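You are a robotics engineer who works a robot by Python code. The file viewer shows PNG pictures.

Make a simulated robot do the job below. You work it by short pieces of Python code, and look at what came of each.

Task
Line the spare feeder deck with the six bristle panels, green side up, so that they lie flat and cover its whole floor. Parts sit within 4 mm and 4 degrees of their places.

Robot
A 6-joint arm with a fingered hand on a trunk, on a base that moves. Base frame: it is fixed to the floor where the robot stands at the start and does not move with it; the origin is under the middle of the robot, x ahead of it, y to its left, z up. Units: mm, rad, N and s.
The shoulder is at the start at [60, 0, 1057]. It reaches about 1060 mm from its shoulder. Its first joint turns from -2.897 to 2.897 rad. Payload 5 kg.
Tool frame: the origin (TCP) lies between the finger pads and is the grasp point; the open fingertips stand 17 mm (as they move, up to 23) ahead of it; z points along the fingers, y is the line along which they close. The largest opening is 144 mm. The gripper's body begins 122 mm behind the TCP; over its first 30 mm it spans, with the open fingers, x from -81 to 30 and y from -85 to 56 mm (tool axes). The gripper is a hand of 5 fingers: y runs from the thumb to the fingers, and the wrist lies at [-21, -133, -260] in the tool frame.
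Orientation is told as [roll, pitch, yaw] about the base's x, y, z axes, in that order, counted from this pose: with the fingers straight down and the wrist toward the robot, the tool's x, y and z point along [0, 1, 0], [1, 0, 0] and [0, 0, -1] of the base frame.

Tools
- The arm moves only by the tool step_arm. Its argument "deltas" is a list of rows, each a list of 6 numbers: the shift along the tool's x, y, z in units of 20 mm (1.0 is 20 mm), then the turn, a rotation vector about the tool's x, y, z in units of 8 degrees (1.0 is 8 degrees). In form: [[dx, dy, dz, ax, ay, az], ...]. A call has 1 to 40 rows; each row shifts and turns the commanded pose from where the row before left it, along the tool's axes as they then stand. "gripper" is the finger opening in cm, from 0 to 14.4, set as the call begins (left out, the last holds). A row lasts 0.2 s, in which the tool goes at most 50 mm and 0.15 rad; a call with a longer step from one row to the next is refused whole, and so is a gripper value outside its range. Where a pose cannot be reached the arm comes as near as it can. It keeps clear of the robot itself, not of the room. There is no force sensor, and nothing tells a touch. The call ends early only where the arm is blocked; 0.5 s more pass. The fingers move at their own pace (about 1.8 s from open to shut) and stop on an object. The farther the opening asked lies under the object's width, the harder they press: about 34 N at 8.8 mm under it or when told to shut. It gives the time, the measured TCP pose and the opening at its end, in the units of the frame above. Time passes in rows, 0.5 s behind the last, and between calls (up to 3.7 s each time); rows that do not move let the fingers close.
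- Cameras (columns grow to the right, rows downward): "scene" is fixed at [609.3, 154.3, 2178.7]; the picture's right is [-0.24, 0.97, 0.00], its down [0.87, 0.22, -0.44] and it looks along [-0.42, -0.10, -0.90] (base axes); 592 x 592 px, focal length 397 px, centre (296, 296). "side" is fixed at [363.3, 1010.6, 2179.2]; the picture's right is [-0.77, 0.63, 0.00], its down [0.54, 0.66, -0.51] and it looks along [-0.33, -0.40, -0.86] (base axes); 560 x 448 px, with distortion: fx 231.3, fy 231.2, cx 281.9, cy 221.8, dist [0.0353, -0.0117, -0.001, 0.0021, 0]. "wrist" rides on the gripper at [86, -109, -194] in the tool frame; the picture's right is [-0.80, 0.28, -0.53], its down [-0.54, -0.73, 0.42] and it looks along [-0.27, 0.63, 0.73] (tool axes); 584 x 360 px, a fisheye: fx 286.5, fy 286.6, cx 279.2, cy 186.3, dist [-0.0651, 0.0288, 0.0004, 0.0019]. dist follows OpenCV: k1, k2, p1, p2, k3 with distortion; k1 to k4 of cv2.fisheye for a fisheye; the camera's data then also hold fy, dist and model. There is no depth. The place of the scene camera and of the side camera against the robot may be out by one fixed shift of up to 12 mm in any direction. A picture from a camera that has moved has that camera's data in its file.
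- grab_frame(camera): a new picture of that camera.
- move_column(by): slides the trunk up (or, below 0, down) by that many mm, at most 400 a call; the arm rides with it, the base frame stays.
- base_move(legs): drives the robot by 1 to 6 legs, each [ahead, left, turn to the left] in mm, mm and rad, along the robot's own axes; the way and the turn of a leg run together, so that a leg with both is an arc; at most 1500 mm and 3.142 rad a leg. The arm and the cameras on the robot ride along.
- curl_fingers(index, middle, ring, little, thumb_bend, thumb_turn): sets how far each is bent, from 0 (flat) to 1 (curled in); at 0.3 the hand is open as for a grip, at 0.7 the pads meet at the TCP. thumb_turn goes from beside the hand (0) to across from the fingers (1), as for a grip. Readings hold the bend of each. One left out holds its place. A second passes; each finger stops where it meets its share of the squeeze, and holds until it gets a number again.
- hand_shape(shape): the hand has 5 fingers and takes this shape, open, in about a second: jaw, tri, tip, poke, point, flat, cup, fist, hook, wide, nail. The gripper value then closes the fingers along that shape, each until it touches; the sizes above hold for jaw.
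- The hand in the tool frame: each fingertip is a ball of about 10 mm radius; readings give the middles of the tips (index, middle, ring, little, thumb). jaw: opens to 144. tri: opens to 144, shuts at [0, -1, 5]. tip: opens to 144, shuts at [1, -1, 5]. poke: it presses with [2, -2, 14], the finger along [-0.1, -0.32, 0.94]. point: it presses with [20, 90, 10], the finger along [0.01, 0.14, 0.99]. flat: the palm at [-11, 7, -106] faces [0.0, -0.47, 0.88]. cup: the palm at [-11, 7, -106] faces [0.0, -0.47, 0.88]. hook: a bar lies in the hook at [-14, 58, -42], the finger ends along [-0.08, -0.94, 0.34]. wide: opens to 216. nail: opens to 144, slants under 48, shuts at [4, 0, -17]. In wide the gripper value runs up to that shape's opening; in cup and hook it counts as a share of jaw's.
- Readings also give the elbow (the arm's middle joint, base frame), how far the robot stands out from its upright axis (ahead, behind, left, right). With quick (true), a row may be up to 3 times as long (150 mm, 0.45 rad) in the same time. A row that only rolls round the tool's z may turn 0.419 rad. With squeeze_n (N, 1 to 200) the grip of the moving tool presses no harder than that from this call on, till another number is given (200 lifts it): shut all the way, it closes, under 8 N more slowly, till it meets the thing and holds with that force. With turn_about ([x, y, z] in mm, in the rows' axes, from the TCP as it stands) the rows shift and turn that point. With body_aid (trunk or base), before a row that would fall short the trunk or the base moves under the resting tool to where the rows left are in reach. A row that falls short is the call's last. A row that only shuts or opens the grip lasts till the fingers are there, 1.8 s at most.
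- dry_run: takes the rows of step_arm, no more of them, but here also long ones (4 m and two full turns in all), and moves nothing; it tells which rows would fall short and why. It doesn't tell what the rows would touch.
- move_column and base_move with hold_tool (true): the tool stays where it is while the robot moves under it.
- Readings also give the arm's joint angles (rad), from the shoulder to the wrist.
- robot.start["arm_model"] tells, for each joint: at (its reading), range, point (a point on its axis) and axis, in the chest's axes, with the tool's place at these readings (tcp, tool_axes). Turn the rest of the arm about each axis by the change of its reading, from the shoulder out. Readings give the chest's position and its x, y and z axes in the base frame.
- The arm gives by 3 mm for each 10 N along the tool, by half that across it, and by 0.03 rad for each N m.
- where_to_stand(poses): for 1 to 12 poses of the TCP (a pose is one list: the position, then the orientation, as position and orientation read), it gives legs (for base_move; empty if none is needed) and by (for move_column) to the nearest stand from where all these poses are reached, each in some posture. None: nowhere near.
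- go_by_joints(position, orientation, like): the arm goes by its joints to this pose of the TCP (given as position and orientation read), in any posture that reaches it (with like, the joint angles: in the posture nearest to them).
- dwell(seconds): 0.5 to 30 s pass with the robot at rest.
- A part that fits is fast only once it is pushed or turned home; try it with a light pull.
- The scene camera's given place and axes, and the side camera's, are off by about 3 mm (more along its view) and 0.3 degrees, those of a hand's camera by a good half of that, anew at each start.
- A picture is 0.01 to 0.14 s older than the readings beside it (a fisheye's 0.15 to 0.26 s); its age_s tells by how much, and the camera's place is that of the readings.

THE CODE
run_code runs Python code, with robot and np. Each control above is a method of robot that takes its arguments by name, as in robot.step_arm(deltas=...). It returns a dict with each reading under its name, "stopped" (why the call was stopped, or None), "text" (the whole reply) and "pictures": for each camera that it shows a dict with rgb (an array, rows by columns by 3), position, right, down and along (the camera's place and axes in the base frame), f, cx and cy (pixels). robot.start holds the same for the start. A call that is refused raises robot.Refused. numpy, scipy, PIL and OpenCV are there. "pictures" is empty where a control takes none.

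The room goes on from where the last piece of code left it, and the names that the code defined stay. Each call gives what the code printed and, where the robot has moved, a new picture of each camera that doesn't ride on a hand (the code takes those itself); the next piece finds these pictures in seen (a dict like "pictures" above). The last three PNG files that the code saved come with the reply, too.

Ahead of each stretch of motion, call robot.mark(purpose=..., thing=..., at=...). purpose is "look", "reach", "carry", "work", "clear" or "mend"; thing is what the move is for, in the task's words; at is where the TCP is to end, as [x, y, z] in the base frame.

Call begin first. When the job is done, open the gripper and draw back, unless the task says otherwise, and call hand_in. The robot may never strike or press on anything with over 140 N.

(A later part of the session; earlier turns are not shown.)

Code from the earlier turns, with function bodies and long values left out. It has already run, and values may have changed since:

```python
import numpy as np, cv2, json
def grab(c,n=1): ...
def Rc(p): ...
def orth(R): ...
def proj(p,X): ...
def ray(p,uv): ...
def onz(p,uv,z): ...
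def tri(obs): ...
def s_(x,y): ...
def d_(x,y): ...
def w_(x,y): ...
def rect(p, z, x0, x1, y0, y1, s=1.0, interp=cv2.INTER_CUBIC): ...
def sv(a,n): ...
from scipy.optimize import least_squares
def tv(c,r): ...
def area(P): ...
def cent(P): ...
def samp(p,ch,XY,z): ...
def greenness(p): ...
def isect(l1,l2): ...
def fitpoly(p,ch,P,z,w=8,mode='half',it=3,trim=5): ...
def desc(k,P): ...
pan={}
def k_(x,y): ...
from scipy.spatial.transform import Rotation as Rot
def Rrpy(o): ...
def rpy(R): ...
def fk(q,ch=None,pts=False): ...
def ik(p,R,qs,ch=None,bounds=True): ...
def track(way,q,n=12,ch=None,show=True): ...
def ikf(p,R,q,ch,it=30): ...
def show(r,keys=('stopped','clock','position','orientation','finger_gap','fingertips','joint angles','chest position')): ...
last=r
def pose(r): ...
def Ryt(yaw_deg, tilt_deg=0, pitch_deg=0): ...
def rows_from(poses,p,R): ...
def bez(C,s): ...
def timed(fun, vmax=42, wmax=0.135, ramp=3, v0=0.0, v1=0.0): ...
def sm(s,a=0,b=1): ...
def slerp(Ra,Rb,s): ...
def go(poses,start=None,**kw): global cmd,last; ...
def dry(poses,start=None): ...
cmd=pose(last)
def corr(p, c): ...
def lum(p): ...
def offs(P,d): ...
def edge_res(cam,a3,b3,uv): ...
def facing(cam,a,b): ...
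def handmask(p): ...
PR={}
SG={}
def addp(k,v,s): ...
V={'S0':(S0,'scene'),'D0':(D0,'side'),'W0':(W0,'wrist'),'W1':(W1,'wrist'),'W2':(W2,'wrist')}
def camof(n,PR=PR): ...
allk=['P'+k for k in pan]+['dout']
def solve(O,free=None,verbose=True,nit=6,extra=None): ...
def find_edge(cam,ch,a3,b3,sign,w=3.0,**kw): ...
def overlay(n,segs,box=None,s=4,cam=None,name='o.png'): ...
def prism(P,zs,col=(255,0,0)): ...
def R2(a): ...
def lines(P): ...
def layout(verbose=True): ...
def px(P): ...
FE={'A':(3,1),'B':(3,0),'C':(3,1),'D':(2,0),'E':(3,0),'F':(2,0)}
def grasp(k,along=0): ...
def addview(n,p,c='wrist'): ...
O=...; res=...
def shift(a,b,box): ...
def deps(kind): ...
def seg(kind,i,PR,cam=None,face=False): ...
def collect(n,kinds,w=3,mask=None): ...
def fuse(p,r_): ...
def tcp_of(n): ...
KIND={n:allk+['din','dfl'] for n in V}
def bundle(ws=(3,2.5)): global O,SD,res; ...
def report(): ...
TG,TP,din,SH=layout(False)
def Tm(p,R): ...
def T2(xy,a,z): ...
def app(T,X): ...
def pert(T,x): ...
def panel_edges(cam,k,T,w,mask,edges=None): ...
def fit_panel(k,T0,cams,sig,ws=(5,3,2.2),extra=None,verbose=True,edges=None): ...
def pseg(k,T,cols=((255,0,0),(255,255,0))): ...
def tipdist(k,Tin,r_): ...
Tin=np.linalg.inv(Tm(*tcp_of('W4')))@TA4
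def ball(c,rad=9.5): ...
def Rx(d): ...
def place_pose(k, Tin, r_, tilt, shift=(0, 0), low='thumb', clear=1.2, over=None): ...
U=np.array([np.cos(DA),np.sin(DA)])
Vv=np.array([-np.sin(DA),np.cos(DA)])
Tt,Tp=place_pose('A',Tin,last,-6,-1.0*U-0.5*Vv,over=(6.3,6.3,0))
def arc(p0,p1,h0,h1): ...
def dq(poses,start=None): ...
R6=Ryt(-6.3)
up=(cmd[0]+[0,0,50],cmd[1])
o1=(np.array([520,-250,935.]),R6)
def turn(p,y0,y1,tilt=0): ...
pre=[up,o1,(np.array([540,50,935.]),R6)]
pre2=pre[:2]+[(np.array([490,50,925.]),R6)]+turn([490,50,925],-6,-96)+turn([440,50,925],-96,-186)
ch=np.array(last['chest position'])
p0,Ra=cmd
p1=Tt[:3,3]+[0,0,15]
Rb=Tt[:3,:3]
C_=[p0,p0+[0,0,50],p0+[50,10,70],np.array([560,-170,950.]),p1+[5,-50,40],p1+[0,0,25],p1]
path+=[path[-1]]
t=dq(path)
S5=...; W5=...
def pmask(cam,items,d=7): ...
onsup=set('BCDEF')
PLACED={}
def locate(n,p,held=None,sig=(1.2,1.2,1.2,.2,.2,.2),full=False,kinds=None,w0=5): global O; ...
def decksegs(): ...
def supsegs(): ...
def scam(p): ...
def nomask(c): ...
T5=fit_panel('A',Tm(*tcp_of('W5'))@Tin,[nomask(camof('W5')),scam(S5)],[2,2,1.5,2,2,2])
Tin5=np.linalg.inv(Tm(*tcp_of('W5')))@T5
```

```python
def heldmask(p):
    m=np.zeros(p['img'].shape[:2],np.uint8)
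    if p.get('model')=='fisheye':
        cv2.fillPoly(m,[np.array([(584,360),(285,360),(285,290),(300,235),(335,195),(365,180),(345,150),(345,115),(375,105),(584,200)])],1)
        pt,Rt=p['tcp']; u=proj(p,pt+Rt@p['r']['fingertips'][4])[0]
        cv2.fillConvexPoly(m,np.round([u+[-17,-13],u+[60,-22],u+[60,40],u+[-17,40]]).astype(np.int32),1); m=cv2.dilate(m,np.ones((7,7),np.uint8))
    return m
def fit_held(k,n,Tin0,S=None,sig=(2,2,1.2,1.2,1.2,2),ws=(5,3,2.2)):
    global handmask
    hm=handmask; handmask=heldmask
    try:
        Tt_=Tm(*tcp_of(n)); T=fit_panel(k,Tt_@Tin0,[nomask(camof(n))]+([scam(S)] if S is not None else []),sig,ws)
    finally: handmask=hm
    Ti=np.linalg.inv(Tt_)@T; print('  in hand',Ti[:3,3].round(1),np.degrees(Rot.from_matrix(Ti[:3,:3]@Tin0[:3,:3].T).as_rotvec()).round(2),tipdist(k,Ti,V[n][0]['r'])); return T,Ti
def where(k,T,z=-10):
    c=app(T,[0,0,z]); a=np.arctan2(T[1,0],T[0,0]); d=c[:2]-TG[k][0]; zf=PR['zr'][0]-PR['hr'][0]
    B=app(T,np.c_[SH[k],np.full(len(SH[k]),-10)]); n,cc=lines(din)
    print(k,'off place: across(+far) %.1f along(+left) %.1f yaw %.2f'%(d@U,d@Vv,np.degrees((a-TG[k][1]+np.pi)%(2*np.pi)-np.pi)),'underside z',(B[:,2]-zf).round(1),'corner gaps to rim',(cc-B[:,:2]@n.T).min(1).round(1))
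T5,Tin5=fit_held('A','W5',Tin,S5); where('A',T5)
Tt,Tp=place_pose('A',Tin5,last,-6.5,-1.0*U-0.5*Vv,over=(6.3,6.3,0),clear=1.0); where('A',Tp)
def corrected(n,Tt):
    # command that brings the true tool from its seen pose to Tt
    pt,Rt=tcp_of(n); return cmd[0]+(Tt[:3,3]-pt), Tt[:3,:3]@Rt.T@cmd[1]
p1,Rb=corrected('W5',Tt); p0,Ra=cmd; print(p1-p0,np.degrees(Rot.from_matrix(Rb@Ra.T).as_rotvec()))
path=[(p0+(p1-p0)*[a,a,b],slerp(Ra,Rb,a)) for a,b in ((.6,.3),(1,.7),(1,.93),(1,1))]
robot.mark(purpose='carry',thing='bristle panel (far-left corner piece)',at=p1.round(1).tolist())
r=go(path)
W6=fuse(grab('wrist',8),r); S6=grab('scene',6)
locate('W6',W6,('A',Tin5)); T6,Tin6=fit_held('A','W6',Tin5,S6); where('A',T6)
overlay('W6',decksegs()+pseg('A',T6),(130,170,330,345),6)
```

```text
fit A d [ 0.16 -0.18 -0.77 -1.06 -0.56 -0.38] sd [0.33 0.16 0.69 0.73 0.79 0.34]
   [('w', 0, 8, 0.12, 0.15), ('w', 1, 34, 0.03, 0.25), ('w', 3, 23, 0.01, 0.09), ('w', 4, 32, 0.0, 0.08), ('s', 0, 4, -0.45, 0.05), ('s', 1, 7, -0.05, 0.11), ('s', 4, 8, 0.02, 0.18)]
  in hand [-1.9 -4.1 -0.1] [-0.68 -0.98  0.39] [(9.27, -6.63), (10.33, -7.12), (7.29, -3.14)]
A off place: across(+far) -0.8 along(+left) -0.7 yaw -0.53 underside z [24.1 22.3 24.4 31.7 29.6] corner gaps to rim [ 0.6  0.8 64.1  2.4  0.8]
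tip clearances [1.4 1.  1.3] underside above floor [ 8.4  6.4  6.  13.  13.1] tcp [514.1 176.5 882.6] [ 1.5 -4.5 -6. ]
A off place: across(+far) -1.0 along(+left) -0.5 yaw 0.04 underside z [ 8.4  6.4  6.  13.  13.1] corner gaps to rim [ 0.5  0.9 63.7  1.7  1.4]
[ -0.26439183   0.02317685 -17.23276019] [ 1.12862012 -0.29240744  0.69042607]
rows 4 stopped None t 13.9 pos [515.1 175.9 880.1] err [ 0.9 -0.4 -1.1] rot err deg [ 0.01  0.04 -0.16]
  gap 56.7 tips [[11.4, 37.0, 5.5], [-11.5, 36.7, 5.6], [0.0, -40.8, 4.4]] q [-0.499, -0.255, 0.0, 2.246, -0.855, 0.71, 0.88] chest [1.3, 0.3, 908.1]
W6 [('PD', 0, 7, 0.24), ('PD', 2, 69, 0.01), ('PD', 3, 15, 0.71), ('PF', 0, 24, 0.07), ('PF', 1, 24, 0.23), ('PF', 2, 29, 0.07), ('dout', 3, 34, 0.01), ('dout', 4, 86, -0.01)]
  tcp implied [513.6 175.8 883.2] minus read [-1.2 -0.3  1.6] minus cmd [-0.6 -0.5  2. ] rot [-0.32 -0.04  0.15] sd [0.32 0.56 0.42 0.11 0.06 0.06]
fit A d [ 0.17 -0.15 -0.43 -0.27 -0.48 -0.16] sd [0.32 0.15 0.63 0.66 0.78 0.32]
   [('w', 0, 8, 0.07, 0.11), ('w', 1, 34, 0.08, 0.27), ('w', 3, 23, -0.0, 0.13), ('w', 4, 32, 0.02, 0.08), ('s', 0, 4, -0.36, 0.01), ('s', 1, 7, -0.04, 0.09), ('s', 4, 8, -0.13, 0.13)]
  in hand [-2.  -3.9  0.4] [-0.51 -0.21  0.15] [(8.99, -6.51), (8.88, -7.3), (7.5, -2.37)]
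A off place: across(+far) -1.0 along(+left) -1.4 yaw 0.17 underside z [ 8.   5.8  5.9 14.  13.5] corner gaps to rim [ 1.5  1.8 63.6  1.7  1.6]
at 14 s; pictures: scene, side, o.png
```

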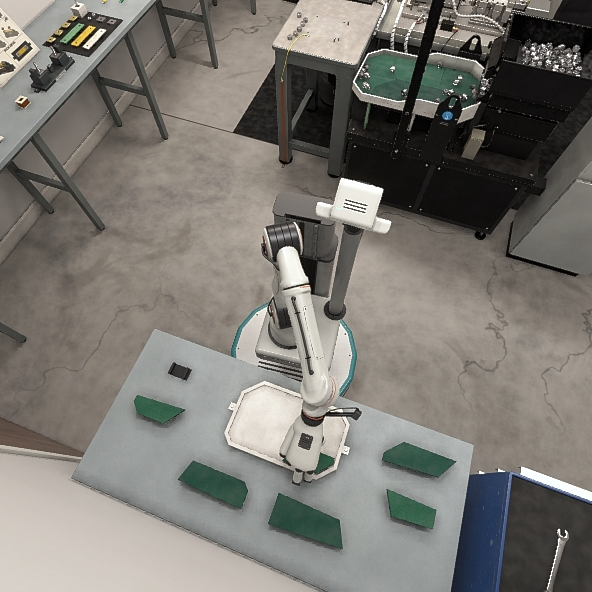

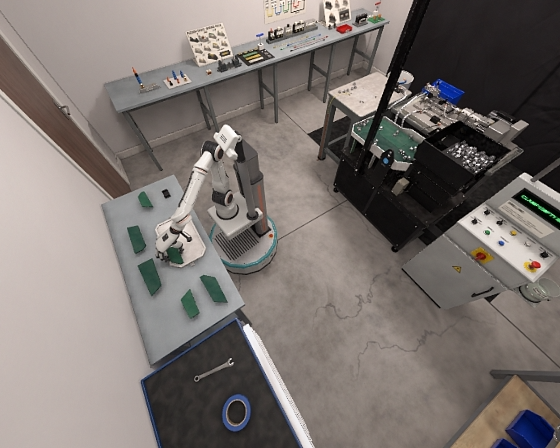

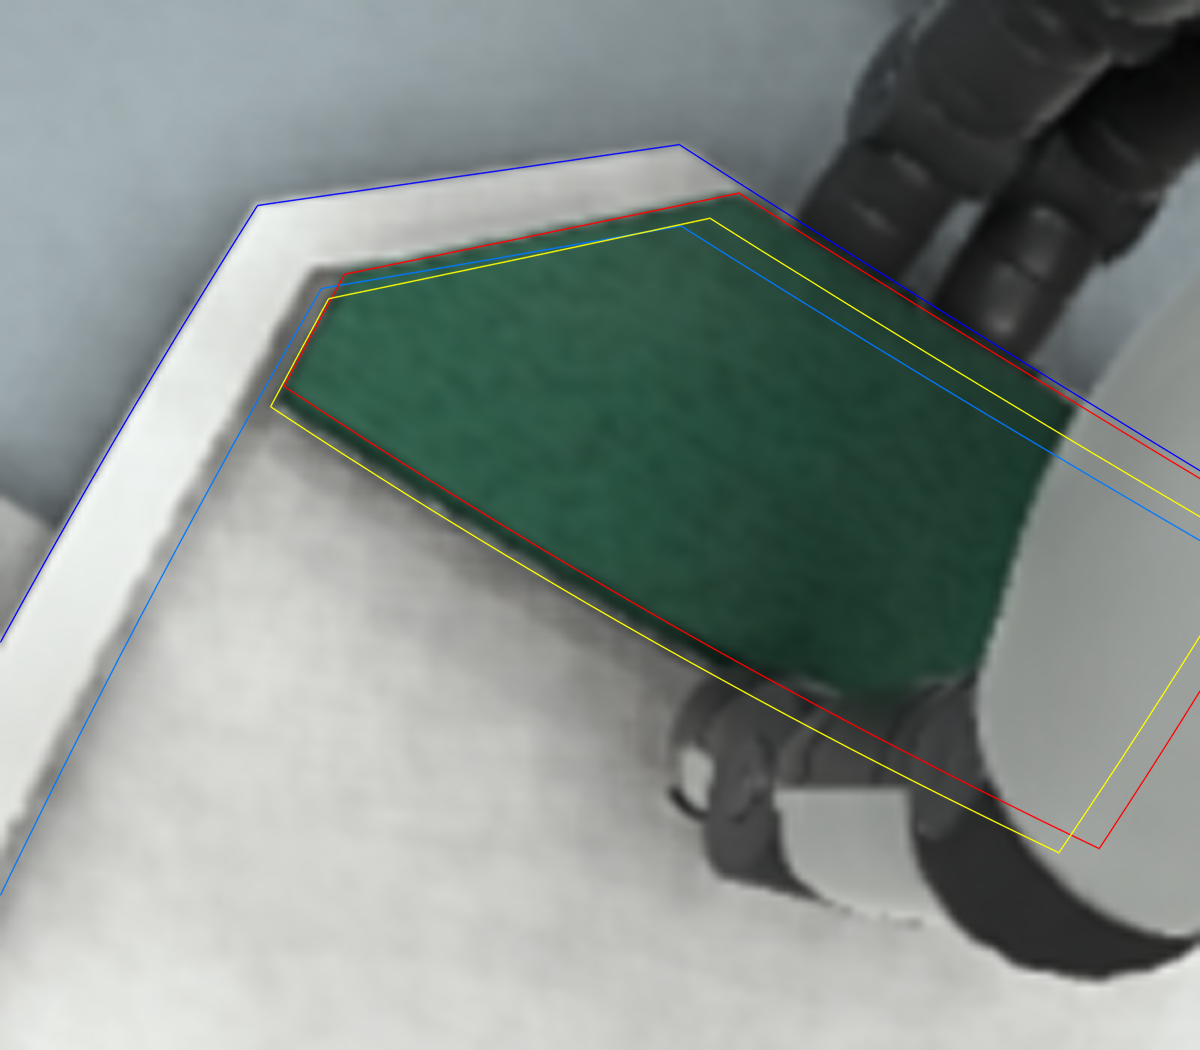

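```python
import matplotlib; matplotlib.use('Agg'); import matplotlib.pyplot as plt
def profile(cam,i,t0,t1,z=None):
    P=PR['dout'].reshape(-1,2); a,b=P[i],P[(i+1)%8]; e=(b-a)/np.linalg.norm(b-a); n=np.array([e[1],-e[0]]); ss=np.arange(-5,30,.25)
    L=lum(cam); v=np.mean([samp(cam,L,a+(b-a)*t-ss[:,None]*n,PR['zr'][0] if z is None else z) for t in np.linspace(t0,t1,60)],0); return ss,v
fig,ax=plt.subplots(3,1,figsize=(12,12))
for nm,i,t0,t1 in [('W6',4,.2,.7),('W5',4,.2,.7),('W6',3,.75,.85)]: ax[0].plot(*profile(camof(nm),i,t0,t1),label=f'{nm} e{i}')
for nm,i,t0,t1 in [('W2',2,.05,.4),('W3',2,.05,.25),('W2',0,.2,.8),('W3',0,.2,.8),('W2',1,.3,.7),('W2',7,.6,.9)]: ax[1].plot(*profile(camof(nm),i,t0,t1),label=f'{nm} e{i}')
for i in range(8): ax[2].plot(*profile(camof('S0'),i,.25,.75),label=f'S0 e{i}')
for a in ax: a.legend(); a.grid(); a.set_xticks(range(-4,30,2))
plt.tight_layout(); plt.savefig('pf.png',dpi=90)
TG,TP,din,SH0=layout(True)
for k in allk: desc(k,PR[k].reshape(-1,2))
sv(cv2.resize(W6['img'][190:330,100:220],None,fx=8,fy=8,interpolation=cv2.INTER_CUBIC),'w.png')
```

```text
Traceback (most recent call last):
  File "code26", line 2, in <module>
    import matplotlib; matplotlib.use('Agg'); import matplotlib.pyplot as plt
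    ^^^^^^^^^^^^^^^^^
ModuleNotFoundError: No module named 'matplotlib'
at 14 s; pictures: none, as the robot has not moved
```

```python
def profile(cam,i,t0,t1,z=None):
    P=PR['dout'].reshape(-1,2); a,b=P[i],P[(i+1)%8]; e=(b-a)/np.linalg.norm(b-a); n=np.array([e[1],-e[0]]); ss=np.arange(-3,26,1.)
    L=lum(cam); v=np.mean([samp(cam,L,a+(b-a)*t-ss[:,None]*n,PR['zr'][0] if z is None else z) for t in np.linspace(t0,t1,60)],0)
    c=cam['position']; return ' '.join('%3d'%x for x in v)+'  tan %.2f'%((n@(a-c[:2]))/(c[2]-PR['zr'][0]))
print('      ',' '.join('%3d'%x for x in np.arange(-3,26)))
for nm,i,t0,t1 in [('W6',4,.2,.7),('W5',4,.2,.7),('W6',3,.75,.85),('W2',2,.05,.4),('W3',2,.05,.25),('W2',0,.2,.8),('W3',0,.2,.8),('W2',1,.3,.7),('W2',7,.6,.9)]+[('S0',i,.25,.75) for i in range(8)]: print(nm,'e%d'%i,'',profile(camof(nm),i,t0,t1))
TG,TP,din,SH0=layout(True)
for k in allk: desc(k,PR[k].reshape(-1,2))
sv(cv2.resize(W6['img'][190:330,100:220],None,fx=8,fy=8,interpolation=cv2.INTER_CUBIC),'w.png')
```

```text
-3  -2  -1   0   1   2   3   4   5   6   7   8   9  10  11  12  13  14  15  16  17  18  19  20  21  22  23  24  25
W6 e4  125 116 113 171 232 233 232 232 231 231 231 230 230 223 186 153 152 159 170 180 188 192 195 198 200 202 202 203 204  tan 0.05
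W5 e4  115 107 104 160 218 221 220 220 219 219 218 218 218 210 175 145 145 151 159 168 175 180 184 188 191 192 193 194 196  tan 0.01
W6 e3  130 127 136 173 210 214 214 212 209 204 201 198 199 182 121  77  74  75  75  75  74  72  74  75  74  74  75  75  74  tan 0.45
W2 e2  150 155 169 193 218 233 239 240 239 239 239 239 239 236 227 213 195 178 164 157 156 165 181 196 205 208 210 212 215  tan 1.04
W3 e2  157 162 177 199 220 234 240 240 240 239 239 240 239 236 229 217 201 184 170 161 156 154 161 177 193 204 209 211 213  tan 1.24
W2 e0  117 117 135 182 226 241 241 240 240 240 240 240 240 237 231 228 229 232 235 237 239 241 241 242 243 243 244 245 245  tan -0.59
W3 e0  117 118 136 182 227 242 242 242 242 242 242 242 242 239 234 232 233 235 238 240 242 243 243 244 245 245 246 247 247  tan -0.67
W2 e1  132 132 145 188 222 237 237 236 236 236 236 237 237 230 209 183 176 184 194 202 208 212 216 218 220 222 225 227 229  tan 0.24
W2 e7  151 154 162 197 238 245 244 244 244 245 245 245 245 240 230 225 226 230 236 239 240 241 242 243 244 245 246 246 247  tan -0.67
S0 e0  163 169 181 198 216 228 234 234 233 233 234 231 222 205 185 174 178 191 205 214 219 221 223 224 225 226 226 227 227  tan 0.20
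S0 e1  122 131 153 184 212 228 233 232 230 230 231 230 223 209 195 187 189 195 201 205 209 212 213 214 214 215 216 217 218  tan 0.10
S0 e2   85  93 120 163 205 231 238 235 232 230 230 231 229 222 210 201 199 200 203 207 210 213 215 216 216 217 218 219 221  tan -0.04
S0 e3   97 102 129 172 213 234 239 236 234 233 233 231 225 214 202 195 195 198 202 206 210 213 215 217 219 221 222 223 225  tan -0.00
S0 e4  154 160 174 198 220 235 239 238 237 236 237 236 228 213 198 190 196 206 213 216 218 220 221 222 223 224 224 225 226  tan 0.07
S0 e5  143 149 166 194 220 236 241 241 239 239 239 237 230 212 188 169 165 176 190 199 204 208 210 211 212 213 213 213 214  tan 0.18
S0 e6  137 143 159 186 213 231 238 238 236 236 236 234 224 204 178 160 159 174 191 204 209 213 216 217 219 219 219 219 220  tan 0.21
S0 e7  144 151 167 191 214 230 237 238 237 236 236 234 225 208 187 169 166 177 194 207 216 220 223 225 226 227 227 227 226  tan 0.26
rim gap, seam gap [0.42 1.87]
('A', 0, 'rim', 4, array([0. , 0.4]))
('A', 3, 'rim', 2, array([0.5, 0.2]))
('A', 4, 'rim', 3, array([0.5, 0.5]))
('C', 0, 'rim', 1, array([ 0.2, -0.1]))
('C', 1, 'rim', 2, array([0.6, 0.7]))
('C', 4, 'rim', 0, array([0.5, 0.4]))
('D', 1, 'rim', 4, array([0.7, 0.2]))
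('F', 3, 'rim', 0, array([-0. ,  0.9]))
('B', 1, 'rim', 4, array([0.3, 0.4]))
('B', 2, 'rim', 5, array([1.2, 0.5]))
('B', 3, 'rim', 6, array([ 0.2, -0.3]))
('E', 0, 'rim', 6, array([0.6, 0.7]))
('E', 1, 'rim', 7, array([0.5, 0.1]))
('E', 2, 'rim', 0, array([0.6, 0.7]))
('A', 2, 'C', 2, array([0.1, 2.1]))
('D', 3, 'F', 1, array([1.9, 1.9]))
('B', 4, 'E', 4, array([2.1, 2. ]))
('A', 1, 'D', 0, array([1.9, 1.9]))
('F', 0, 'C', 3, array([2. , 1.7]))
('D', 0, 'C', 3, array([1.8, 1.9]))
('B', 0, 'D', 2, array([1.7, 2. ]))
('F', 2, 'E', 3, array([1.8, 1.9]))
('D', 2, 'E', 3, array([1.8, 2. ]))
PD area 15106 c [673.  203.7]
   [[647.8, 297.8], [621.4, 112.5], [705.7, 102.4], [714.6, 319.9]]
   len [187.2  84.8 217.6  70.4] ang [ -98.1   -6.8   87.6 -161.7]
PC area 12754 c [642.6 -78. ]
   [[638.9, 21.6], [617.8, 5.0], [599.4, -161.5], [659.0, -190.2], [687.9, 16.1]]
   len [ 26.8 167.5  66.1 208.3  49.3] ang [-141.9  -96.3  -25.8   82.   173.7]
PF area 7650 c [574.  492.7]
   [[556.0, 563.7], [535.4, 418.3], [602.2, 440.6], [606.9, 559.0]]
   len [146.8  70.5 118.5  51.1] ang [-98.1  18.4  87.7 174.8]
PE area 11418 c [433.  497.5]
   [[411.5, 611.4], [393.4, 450.9], [436.1, 397.1], [460.9, 394.5], [467.7, 561.8]]
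   len [161.6  68.7  25.  167.4  75. ] ang [-96.4 -51.6  -6.   87.7 138.5]
PB area 7542 c [ 484.7 -330.3]
   [[462.9, -239.6], [456.8, -407.1], [476.5, -409.2], [509.3, -382.7], [520.1, -290.2]]
   len [167.6  19.8  42.2  93.2  76.4] ang [-92.1  -6.1  38.8  83.4 138.6]
PA area 7557 c [ 345.3 -313. ]
   [[343.3, -235.8], [326.3, -234.3], [308.7, -361.2], [368.6, -387.8], [380.5, -281.7]]
   len [ 17.1 128.2  65.5 106.8  59.1] ang [174.9 -97.9 -23.9  83.6 128.9]
dout area 77663 c [436.   91.1]
   [[360.4, -83.7], [499.3, -98.9], [529.7, -74.5], [561.2, 211.0], [517.6, 264.9], [379.9, 280.1], [339.7, 246.7], [309.9, -20.8]]
   len [139.7  39.  287.2  69.4 138.6  52.2 269.1  80.8] ang [  -6.2   38.8   83.7  128.9  173.7 -140.2  -96.4  -51.2]
at 14 s; pictures: w.png
```

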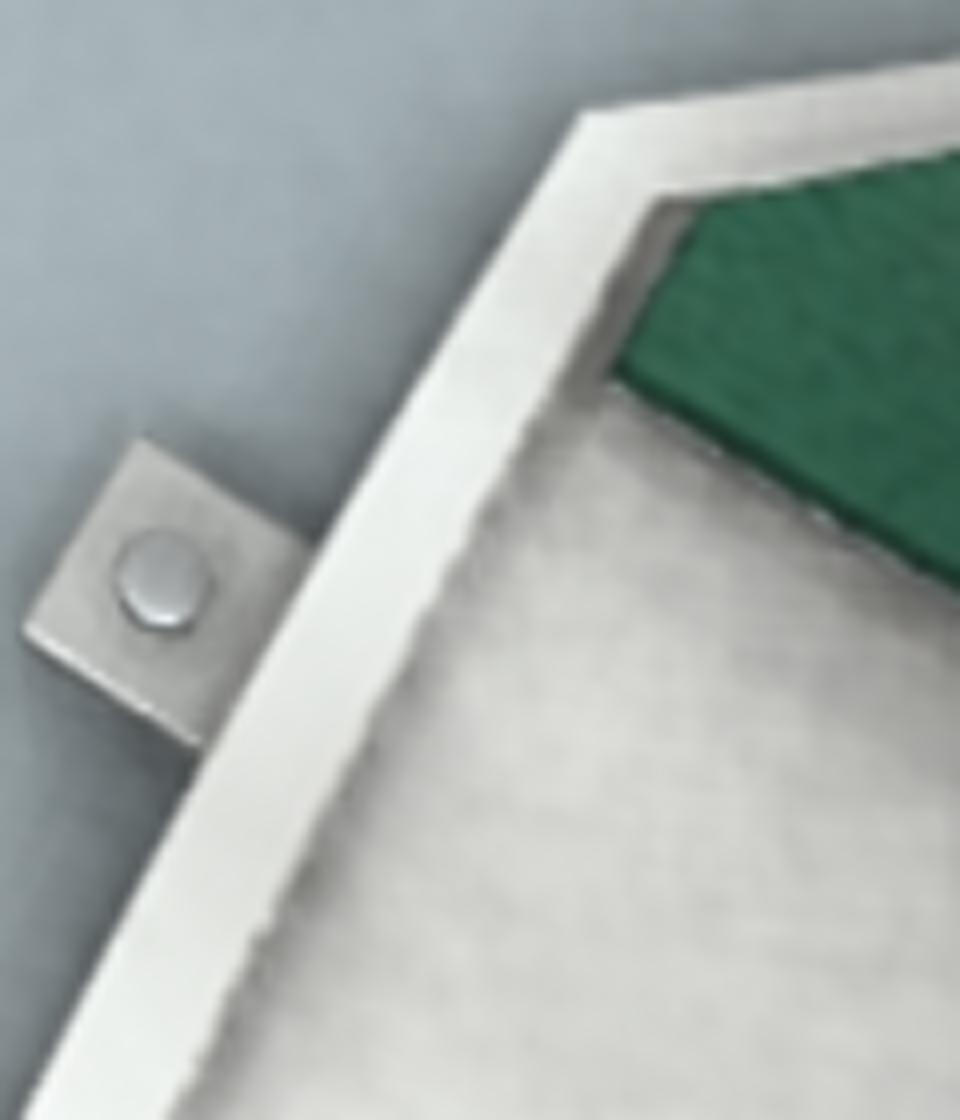

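```python
addp('rw',10.6,.05); addp('hr',8.2,.05)
def collect(n,kinds,w=3,mask=None):
    cam=camof(n); p,c=V[n]; Gc=greenness(p); Lc=lum(p); Rr=p['img'][...,0]; m=handmask(p); O=[]
    if 'mask' in p: m=m|p['mask']
    for kind in kinds:
        if kind in('din','dfl'): continue
        N=8 if kind[0]=='d' else len(PR[kind])//2
        for i in range(N):
            a,b=seg(kind,i,PR); f=int(facing(cam,a,b))
            if ((a+b)/2-cam['position'])@cam['along']<20: continue
            if kind[0]=='P':
                side=abs(edge_res(cam,a,b,proj(cam,(a+b)/2-[0,0,10]))[0])
                if f and c=='wrist' and side>3.5:
                    f=2; a,b=seg(kind,i,PR,face=f); uv=find_edge(cam,Rr,a,b,-1,w,minc=25,mask=m); wt=0.5
                else:
                    a,b=seg(kind,i,PR,face=f); uv=find_edge(cam,Gc,a,b,1,w,minc=7,mask=m); wt=0.35 if f else 1
            elif kind=='dout': uv=find_edge(cam,Lc,a,b,1,w,minc=20,mask=m); wt=0.6 if f else 1
            if len(uv)>=3: O.append((n,kind,i,f,uv,wt*{'scene':1,'side':.5,'wrist':1}[c]))
    return O
PR['PC']=(pan['C']-cent(pan['C'])+cent(PR['PC'].reshape(-1,2))).ravel()
bundle((3,2.5,2.2)); report()
TG,TP,din,SH=layout(True)
for k in allk: desc(k,PR[k].reshape(-1,2))
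for k in TG: print(k,TG[k][0].round(1),np.degrees(TG[k][1]).round(2))
T6,Tin6=fit_held('A','W6',Tin6,S6); where('A',T6)
print([(o[:4],len(q),float(np.median(q).round(2))) for o,q in zip(O,res) if abs(np.median(q))>0.3])
```

```text
D0 323 0.06; S0 598 0.05; W0 313 0.07; W1 145 0.07; W2 352 0.06; W3 248 0.05; W4 172 0.06; W5 258 0.06; W6 287 0.06; 
scene [ 3.73 -4.86 -0.79  0.15  0.21  0.07] [4.23 4.55 2.86 0.2  0.17 0.11]
side [ 5.28 -1.25 -2.52  0.01  0.1   0.17] [4.66 4.93 4.87 0.18 0.17 0.15]
wrist [ 0.28 -0.98  1.92  0.11 -0.02  0.06] [1.5  1.49 1.82 0.09 0.11 0.09]
zt [883.44] [1.9]
tg [4.64] [0.52]
zr [868.95] [1.91]
rw [10.6] [0.05]
hr [8.2] [0.05]
tw [6.96] [0.36]
W0 tcp [ 101.7 -464.5 1091.6] implied-read [ 0.2 -0.1  0.1] [-0.   -0.03 -0.05]
W1 tcp [ 102.2 -464.3  942.6] implied-read [-0.4  0.2 -0. ] [-0.   -0.    0.02]
W2 tcp [ 352.8 -315.1  923.2] implied-read [-0.8  0.4 -1.8] [0.21 0.27 0.05]
W3 tcp [ 346.9 -311.5  885.8] implied-read [ 0.  -0.2  2.5] [ 0.03 -0.07 -0.12]
W4 tcp [ 345.7 -311.2  883.5] implied-read [ 0.7  0.  -0.4] [ 0.   -0.03  0.05]
W5 tcp [515.1 177.  899.8] implied-read [ 0.3 -0.5 -0.5] [ 0.    0.05 -0.04]
W6 tcp [514.8 176.1 881.6] implied-read [-0.4 -0.1  1.4] [-0.2  -0.1   0.11]
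rim gap, seam gap [3.27 1.62]
('A', 0, 'rim', 4, array([3.1, 3.3]))
('A', 3, 'rim', 2, array([3.4, 3.1]))
('A', 4, 'rim', 3, array([3.3, 3.4]))
('C', 0, 'rim', 1, array([3.2, 2.9]))
('C', 1, 'rim', 2, array([3.5, 3.3]))
('C', 4, 'rim', 0, array([3.4, 3.3]))
('D', 1, 'rim', 4, array([3.4, 2.9]))
('F', 3, 'rim', 0, array([2.6, 3.6]))
('B', 1, 'rim', 4, array([3.3, 3.3]))
('B', 2, 'rim', 5, array([3.8, 3.1]))
('B', 3, 'rim', 6, array([3. , 2.7]))
('E', 0, 'rim', 6, array([3.5, 3.3]))
('E', 1, 'rim', 7, array([3.6, 3.2]))
('E', 2, 'rim', 0, array([3.7, 3. ]))
('A', 2, 'C', 2, array([0.1, 2.7]))
('D', 3, 'F', 1, array([1.3, 1.8]))
('B', 4, 'E', 4, array([1.7, 1.8]))
('A', 1, 'D', 0, array([1.8, 1.5]))
('F', 0, 'C', 3, array([1.7, 1.5]))
('D', 0, 'C', 3, array([1.7, 1.5]))
('B', 0, 'D', 2, array([1.4, 1.6]))
('F', 2, 'E', 3, array([1.6, 1.7]))
('D', 2, 'E', 3, array([1.7, 1.7]))
PD area 15113 c [673.8 203.7]
   [[648.8, 297.8], [622.0, 112.5], [706.1, 102.3], [715.9, 319.9]]
   len [187.2  84.7 217.8  70.6] ang [ -98.2   -6.9   87.4 -161.7]
PC area 12770 c [642.9 -78.2]
   [[639.4, 21.4], [618.3, 4.9], [599.4, -161.4], [659.1, -190.3], [688.4, 15.9]]
   len [ 26.8 167.4  66.3 208.2  49.3] ang [-141.9  -96.5  -25.8   81.9  173.5]
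PF area 7672 c [575.5 492.9]
   [[557.5, 563.7], [536.6, 418.9], [603.6, 440.5], [608.7, 559.0]]
   len [146.3  70.4 118.6  51.4] ang [-98.2  17.8  87.5 174.7]
PE area 11411 c [434.3 497.8]
   [[413.0, 611.8], [394.7, 451.2], [437.3, 397.4], [462.0, 394.0], [469.1, 562.0]]
   len [161.6  68.7  24.9 168.2  74.9] ang [-96.5 -51.7  -7.8  87.6 138.4]
PB area 7542 c [ 484.6 -330.3]
   [[463.1, -239.8], [456.4, -406.4], [476.9, -408.7], [509.3, -382.8], [520.1, -290.2]]
   len [166.7  20.7  41.5  93.2  76. ] ang [-92.3  -6.5  38.7  83.4 138.5]
PA area 7506 c [ 345.2 -312.5]
   [[343.7, -236.1], [326.3, -234.4], [308.5, -360.7], [368.6, -386.5], [380.3, -281.5]]
   len [ 17.5 127.6  65.5 105.7  58.3] ang [174.4 -98.1 -23.3  83.6 128.9]
dout area 77712 c [436.7  91.4]
   [[360.7, -83.4], [499.8, -98.7], [530.3, -74.2], [562.0, 210.9], [518.8, 265.0], [380.8, 280.5], [340.6, 247.1], [310.3, -20.4]]
   len [139.9  39.1 286.9  69.3 138.8  52.3 269.2  80.7] ang [  -6.3   38.7   83.7  128.6  173.6 -140.4  -96.5  -51.3]
A [512.5 175.6] -0.16
B [378.1 187.5] 179.97
C [492.2  15.4] 180.07
D [440.5 162.5] 180.18
E [364.4  30.7] 0.03
F [427.   -7.6] 180.13
fit A d [-0.25  0.46  0.12 -0.42 -0.48 -0.15] sd [0.32 0.16 0.62 0.69 0.78 0.33]
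   [('w', 0, 9, 0.27, 0.11), ('w', 1, 34, -0.09, 0.28), ('w', 3, 24, 0.05, 0.13), ('w', 4, 31, -0.04, 0.07), ('s', 0, 4, -0.3, 0.01), ('s', 1, 7, -0.01, 0.1), ('s', 4, 8, -0.16, 0.14)]
  in hand [-1.6 -4.2  0.3] [-0.52 -0.36  0.15] [(9.19, -6.91), (9.13, -7.85), (7.22, -2.15)]
A off place: across(+far) -0.9 along(+left) -1.2 yaw 0.07 underside z [ 9.6  7.2  7.7 16.5 15.7] corner gaps to rim [ 4.3  4.5 66.6  4.7  4.2]
[(('S0', 'PB', 4, 1), 11, -0.35), (('S0', 'PA', 0, 1), 3, -0.37), (('W0', 'PC', 2, 1), 8, -0.63), (('W3', 'PC', 2, 2), 3, 0.62), (('W4', 'PC', 2, 2), 3, 0.49)]
at 14 s; pictures: none, as the robot has not moved
```

```python
def ideal():
    global TG,TP,SH,din,GAP
    din=offs(PR['dout'].reshape(-1,2),-PR['rw'][0]); nr,cr=lines(din)
    topo={'A':[('r',4),('s',0,1),('s',2,1),('r',2),('r',3)],'C':[('r',1),('r',2),('s',2,-1),('s',0,1),('r',0)],
          'D':[('s',0,-1),('r',4),('s',1,1),('s',3,1)],'F':[('s',0,-1),('s',3,-1),('s',1,1),('r',0)],
          'B':[('s',1,-1),('r',4),('r',5),('r',6),('s',4,1)],'E':[('r',6),('r',7),('r',0),('s',1,-1),('s',4,-1)]}
    x0=[]
    for k,i in (('A',1),('D',2),('A',2),('D',3),('B',4)):
        n,c=lines(TP[k]); x0+=[np.arctan2(n[i,1],n[i,0]),c[i]+.8-n[i]@cent(din)]
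    ks='ABCDEF'; x0+=[3.2,1.7]+[0]*18; c0=cent(din)
    def polys(x):
        out={}
        for k in ks:
            L=[]
            for t in topo[k]:
                if t[0]=='r': L.append((nr[t[1]],cr[t[1]]-x[10]))
                else:
                    n=np.array([np.cos(x[2*t[1]]),np.sin(x[2*t[1]])]); L.append((n*t[2],(x[2*t[1]+1]+n@c0)*t[2]-x[11]/2))
            out[k]=np.array([isect(L[i-1],L[i]) for i in range(len(L))])
        return out
    def f(x):
        Q=polys(x); r=[]
        for j,k in enumerate(ks):
            M=(TP[k]-TG[k][0])@R2(x[14+3*j]).T+TG[k][0]+x[12+3*j:14+3*j]; n,c=lines(Q[k])
            for i in range(len(M)):
                w=min(1,np.linalg.norm(M[i]-M[(i+1)%len(M)])/70)*(0.15 if (k,i)==('C',2) else 1)
                r+=list((M[[i,(i+1)%len(M)]]@n[i]-c[i])*w)
        return np.array(r)
    s=least_squares(f,x0); Q=polys(s.x); GAP=s.x[10:12]; print('gaps',GAP.round(2),'rms',s.fun.std().round(2))
    for j,k in enumerate(ks):
        a=TG[k][1]+s.x[14+3*j]; c=cent(Q[k]); sh=(Q[k]-c)@R2(a)
        home=cent(PR['P'+k].reshape(-1,2))+(c-TG[k][0]-s.x[12+3*j:14+3*j])@R2(a)
        SH[k]=sh; TG[k]=(c,a); TP[k]=Q[k]; PR['P'+k]=(sh+home).ravel()
ideal()
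T6,Tin6=fit_held('A','W6',Tin6,S6); where('A',T6)
d=app(T6,[0,0,-10])[:2]-TG['A'][0]; want=0.2*U+0.8*Vv; mv=want-d; print(mv)
p0,Ra=cmd; p1=p0+np.r_[mv,-0.5]
robot.mark(purpose='carry',thing='bristle panel (far-left corner piece)',at=p1.round(1).tolist())
r=go([(p1,Ra)]*2)
W7=fuse(grab('wrist',8),r); S7=grab('scene',6)
locate('W7',W7,('A',Tin6)); T7,Tin7=fit_held('A','W7',Tin6,S7); where('A',T7)
```

```text
gaps [3.06 1.83] rms 0.16
fit A d [-0.01  0.04 -0.03 -0.05 -0.38  0.04] sd [0.31 0.16 0.61 0.67 0.77 0.32]
   [('w', 0, 9, 0.32, 0.14), ('w', 1, 34, -0.16, 0.28), ('w', 3, 24, 0.06, 0.13), ('w', 4, 31, -0.06, 0.07), ('s', 0, 4, -0.29, 0.01), ('s', 1, 7, -0.01, 0.1), ('s', 4, 8, -0.16, 0.16)]
  in hand [-1.6 -4.2  0.3] [-0.39 -0.01 -0.05] [(9.26, -7.15), (9.16, -8.09), (7.28, -1.87)]
A off place: across(+far) -1.0 along(+left) -1.4 yaw -0.02 underside z [ 9.6  7.   7.5 16.7 15.8] corner gaps to rim [ 4.4  4.4 66.4  4.6  4.3]
[1.47697579 2.05367514]
rows 2 stopped None t 14.3 pos [515.4 179.5 880.8] err [-0.2  1.2  0.1] rot err deg [ 0.01  0.04 -0.16]
  gap 56.7 tips [[11.4, 37.0, 5.5], [-11.5, 36.7, 5.6], [0.0, -40.8, 4.4]] q [-0.506, -0.248, 0.0, 2.241, -0.862, 0.716, 0.89] chest [1.3, 0.4, 908.1]
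W7 [('PD', 0, 5, 0.26), ('PD', 2, 69, 0.04), ('PD', 3, 15, -0.01), ('PE', 2, 3, -0.04), ('PF', 0, 23, 0.08), ('PF', 1, 24, 0.13), ('PF', 2, 29, 0.0), ('dout', 3, 34, -0.0), ('dout', 4, 86, 0.04)]
  tcp implied [514.8 176.2 881.6] minus read [-0.9 -2.6  0.1] minus cmd [-0.8 -2.1  0.9] rot [ 0.04  0.1  -0.04] sd [0.27 0.46 0.33 0.09 0.06 0.05]
fit A d [-0.4   0.24  0.36 -0.94 -0.26 -0.16] sd [0.34 0.18 0.68 0.81 0.8  0.36]
   [('w', 0, 9, 0.19, 0.26), ('w', 1, 33, -0.13, 0.37), ('w', 3, 23, 0.05, 0.12), ('w', 4, 31, -0.1, 0.09), ('s', 0, 4, 0.43, 0.01), ('s', 1, 6, 0.05, 0.1), ('s', 4, 8, 0.5, 0.14)]
  in hand [-1.3 -4.6 -0. ] [-0.36 -0.9   0.2 ] [(9.6, -7.56), (9.55, -8.85), (6.86, -1.97)]
A off place: across(+far) -1.1 along(+left) -1.0 yaw -0.38 underside z [ 7.6  4.9  7.  16.6 14.5] corner gaps to rim [ 3.9  3.9 66.9  5.3  4.1]
at 14 s; pictures: scene, side
```

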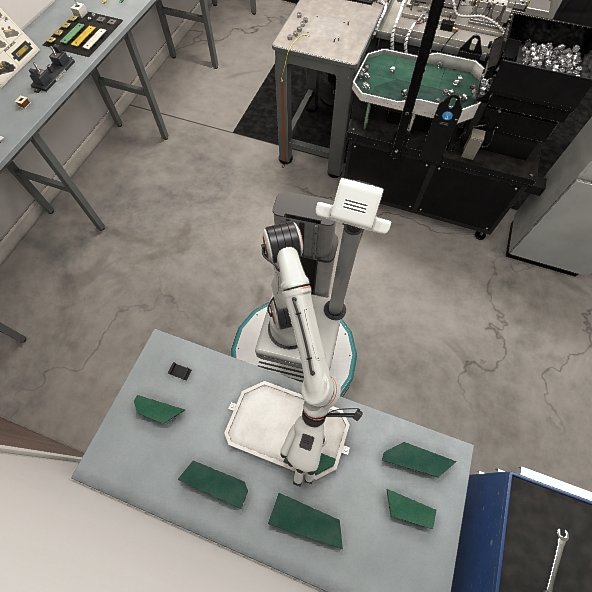

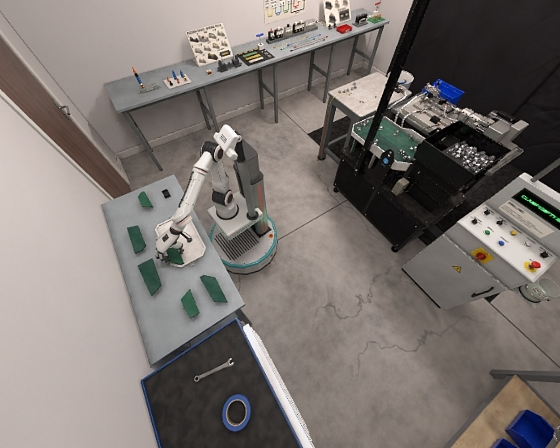

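```python
robot.mark(purpose='clear',thing='bristle panel (far-left corner piece)',at=cmd[0].round(1).tolist())
r=go([cmd]*3,gripper=7.0)
W8=fuse(grab('wrist',8),r); S8=grab('scene',6)
zf=PR['zr'][0]-PR['hr'][0]
def flat(k,d=(0,0)): return T2(TG[k][0]+np.array(d),TG[k][1],PR['zr'][0]-PR['hr'][0]+10)
PLACED['A']=flat('A')
locate('W8',W8)
def fit_lying(k,n=None,S=None,T0=None,sig=(3,3,.3,.2,.2,3),hm_=None,edges=None):
    global handmask
    hm=handmask; handmask=hm_ or heldmask
    try: T=fit_panel(k,PLACED[k] if T0 is None else T0,([nomask(camof(n))] if n else [])+([scam(S)] if S is not None else []),sig,edges=edges)
    finally: handmask=hm
    where(k,T); return T
T8=fit_lying('A','W8',S8); T8f=fit_lying('A','W8',S8,sig=(3,3,4,4,4,3))
overlay('W8',decksegs()+pseg('A',T8),(130,170,330,345),6)
```

```text
rows 3 stopped None t 16.1 pos [515.4 179.5 880.8] err [-0.2  1.2  0.1] rot err deg [ 0.08  0.15 -0.04]
  gap 70.7 tips [[13.7, 44.3, 6.3], [-12.2, 44.9, 5.2], [-0.1, -48.3, 3.6]] q [-0.504, -0.248, 0.0, 2.238, -0.853, 0.716, 0.881] chest [1.3, 0.4, 908.1]
W8 [('PD', 0, 6, 0.21), ('PD', 2, 67, 0.01), ('PD', 3, 15, 0.11), ('PE', 2, 4, 0.1), ('PF', 0, 24, 0.09), ('PF', 1, 25, -0.04), ('PF', 2, 30, 0.02), ('dout', 2, 5, 0.09), ('dout', 3, 34, -0.06), ('dout', 4, 85, 0.06)]
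  tcp implied [515.6 178.6 881.3] minus read [-0.2 -0.4 -0.5] minus cmd [-0.   0.3  0.6] rot [ 0.07  0.03 -0.07] sd [0.25 0.36 0.3  0.08 0.06 0.04]
fit A d [ 0.7   1.4   0.97 -0.12 -1.02  0.62] sd [0.39 0.21 0.62 0.28 0.83 0.32]
   [('w', 0, 8, 1.65, 0.1), ('w', 1, 29, -0.07, 0.73), ('w', 3, 25, 0.13, 0.1), ('w', 4, 29, -0.1, 0.12), ('s', 0, 4, -0.21, 0.02), ('s', 1, 7, -0.03, 0.06), ('s', 4, 8, -0.28, 0.08)]
A off place: across(+far) 0.7 along(+left) 1.5 yaw 0.62 underside z [0.8 0.5 0.4 1.5 1.5] corner gaps to rim [ 1.7  1.9 64.3  1.6  1.5]
fit A d [-0.66  2.02  1.92 -2.31 -2.79 -0.92] sd [0.48 0.3  0.81 0.94 0.96 0.53]
   [('w', 0, 8, 0.85, 0.14), ('w', 1, 35, -0.48, 0.9), ('w', 3, 26, 0.01, 0.08), ('w', 4, 29, -0.08, 0.08), ('s', 0, 4, -0.42, 0.03), ('s', 1, 7, -0.05, 0.12), ('s', 4, 8, -0.35, 0.08)]
A off place: across(+far) -0.4 along(+left) 1.6 yaw -0.86 underside z [-1.2 -2.1  2.1  6.   2.4] corner gaps to rim [ 1.2  1.1 66.8  4.7  2.2]
at 16 s; pictures: scene, side, o.png
```

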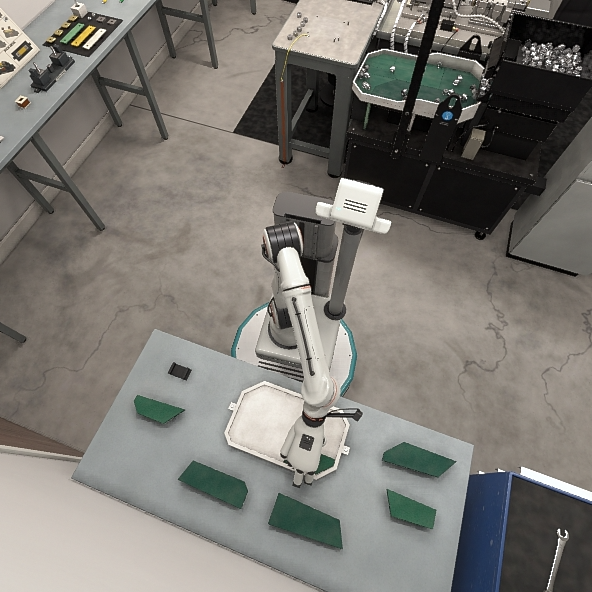

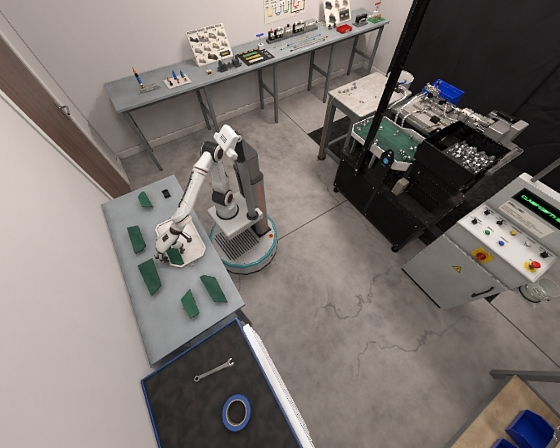

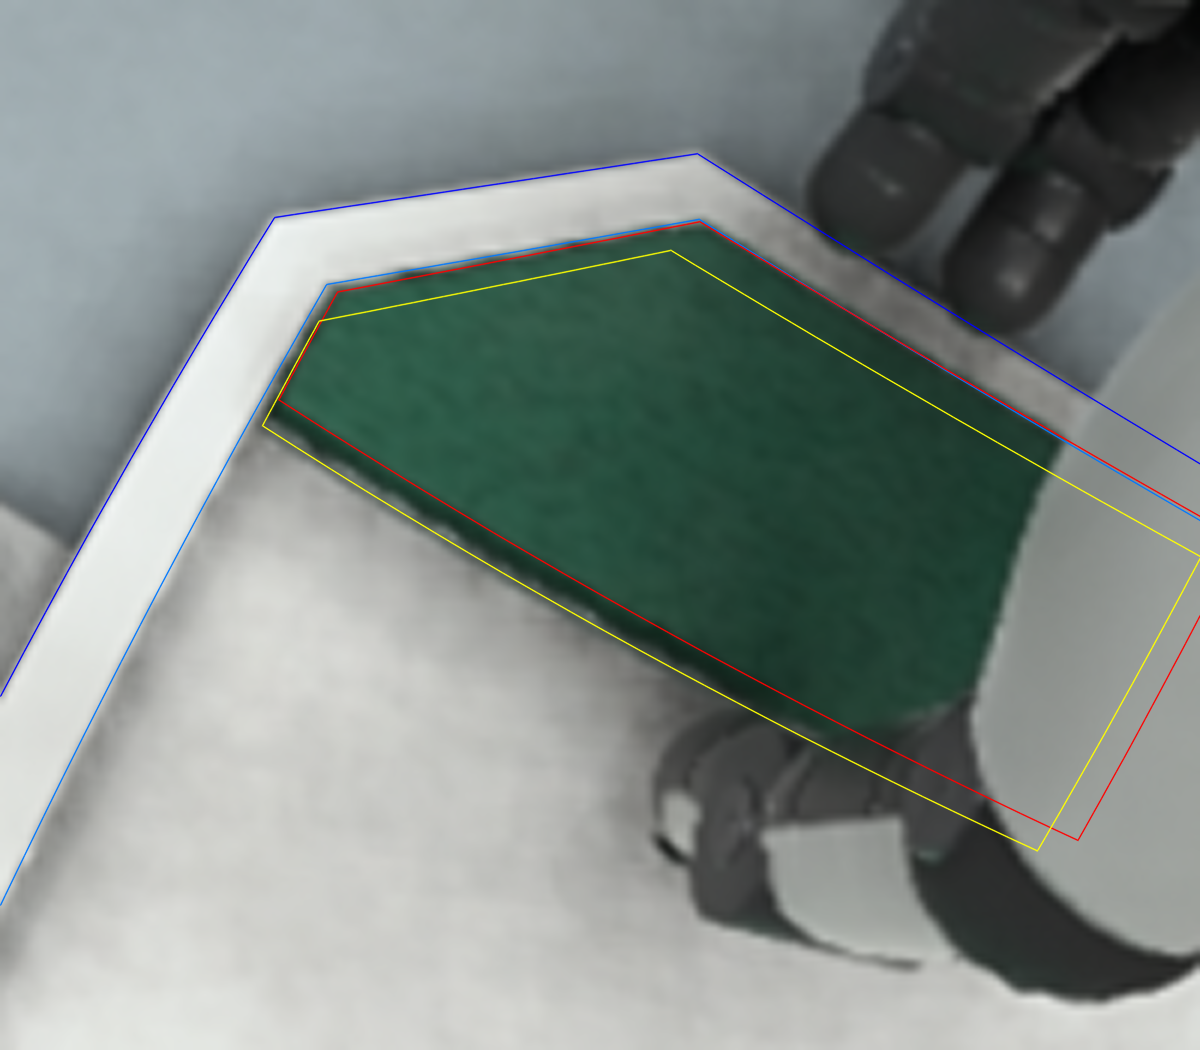

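```python
PLACED['A']=flat('A',0.7*U+1.2*Vv)
def grasp_pose(k,flip=False,dz=1.9,tilt=-1.3):
    g,yaw,wd=grasp(k)
    if flip:
        P=PR['P'+k].reshape(-1,2); n,c=lines(P); m=n[FE[k][1]]; yaw=np.degrees(np.arctan2(-m[1],-m[0]))-180
    R=Ryt(yaw,tilt); return np.r_[g+2*R[:2,1],PR['zt'][0]+dz],R,yaw,wd
p1,Rb,yaw,wd=grasp_pose('C'); p0,Ra=cmd
C_=[p0,p0+[0,0,45],p0+[5,-15,70],p1+[-10,15,75],p1+[0,0,55],p1+[0,0,25],p1]
path=timed(lambda s:(bez(C_,s),slerp(Ra,Rb,sm(s,.15,.8))),vmax=40,ramp=4); path+=[path[-1]]*2
print(np.array([p for p,_ in path]).round(0).tolist(),wd)
t=dq(path); print(t)
if t.startswith('every'):
    robot.mark(purpose='reach',thing='bristle panel (far-right corner piece)',at=p1.round(1).tolist())
    r=go(path,gripper=9.2)
    W9=fuse(grab('wrist',8),r); S9=grab('scene',6)
    locate('W9',W9)
    overlay('W9',decksegs()+supsegs()+pseg('A',PLACED['A']),(0,0,400,360),3.3)
    PLACED['A']=fit_lying('A',None,S9)
    overlay(None,decksegs()+pseg('A',PLACED['A']),(268,412,368,492),10,cam=scam(S9),name='o2.png')
```

```text
[[516.0, 178.0, 887.0], [517.0, 174.0, 902.0], [525.0, 158.0, 919.0], [539.0, 129.0, 931.0], [555.0, 97.0, 938.0], [571.0, 64.0, 942.0], [588.0, 31.0, 943.0], [604.0, -2.0, 942.0], [621.0, -34.0, 937.0], [636.0, -63.0, 926.0], [643.0, -77.0, 907.0], [644.0, -78.0, 892.0], [644.0, -78.0, 885.0], [644.0, -78.0, 885.0], [644.0, -78.0, 885.0]] 65.74969116313613
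every row is in reach
rows 15 stopped None t 19.4 pos [644.8 -78.3 886. ] err [0.9 0.  0.7] rot err deg [ 0.04  0.27 -0.24]
  gap 91.5 tips [[12.9, 56.7, 5.2], [-12.4, 55.8, 5.5], [-0.2, -57.0, 3.9]] q [0.178, 0.045, 0.0, 1.904, -0.117, 0.613, -0.216] chest [1.8, -0.1, 908.0]
W9 [('PC', 0, 16, 0.33), ('PC', 1, 30, 0.22), ('PC', 3, 37, 0.09), ('PC', 4, 25, -0.01), ('PD', 0, 22, 0.26), ('PD', 1, 10, 1.35), ('PD', 2, 52, 0.02), ('dout', 2, 87, 0.05)]
  tcp implied [644.3 -80.  885.5] minus read [-0.2 -1.1 -1.4] minus cmd [ 0.4 -1.6  0.2] rot [ 0.11  0.17 -0.04] sd [0.5  0.59 0.31 0.14 0.14 0.05]
fit A d [-0.3  -0.1  -0.02 -0.    0.    0.63] sd [0.31 0.3  0.3  0.2  0.2  0.43]
   [('s', 0, 4, -0.06, 0.02), ('s', 1, 19, -0.05, 0.06), ('s', 2, 9, -0.07, 0.04), ('s', 3, 16, -0.21, 0.06), ('s', 4, 8, -0.13, 0.12)]
A off place: across(+far) 0.4 along(+left) 1.1 yaw 0.63 underside z [-0. -0. -0. -0. -0.] corner gaps to rim [ 2.1  2.3 64.6  1.9  2. ]
at 19 s; pictures: scene, side, o.png, o2.png
```

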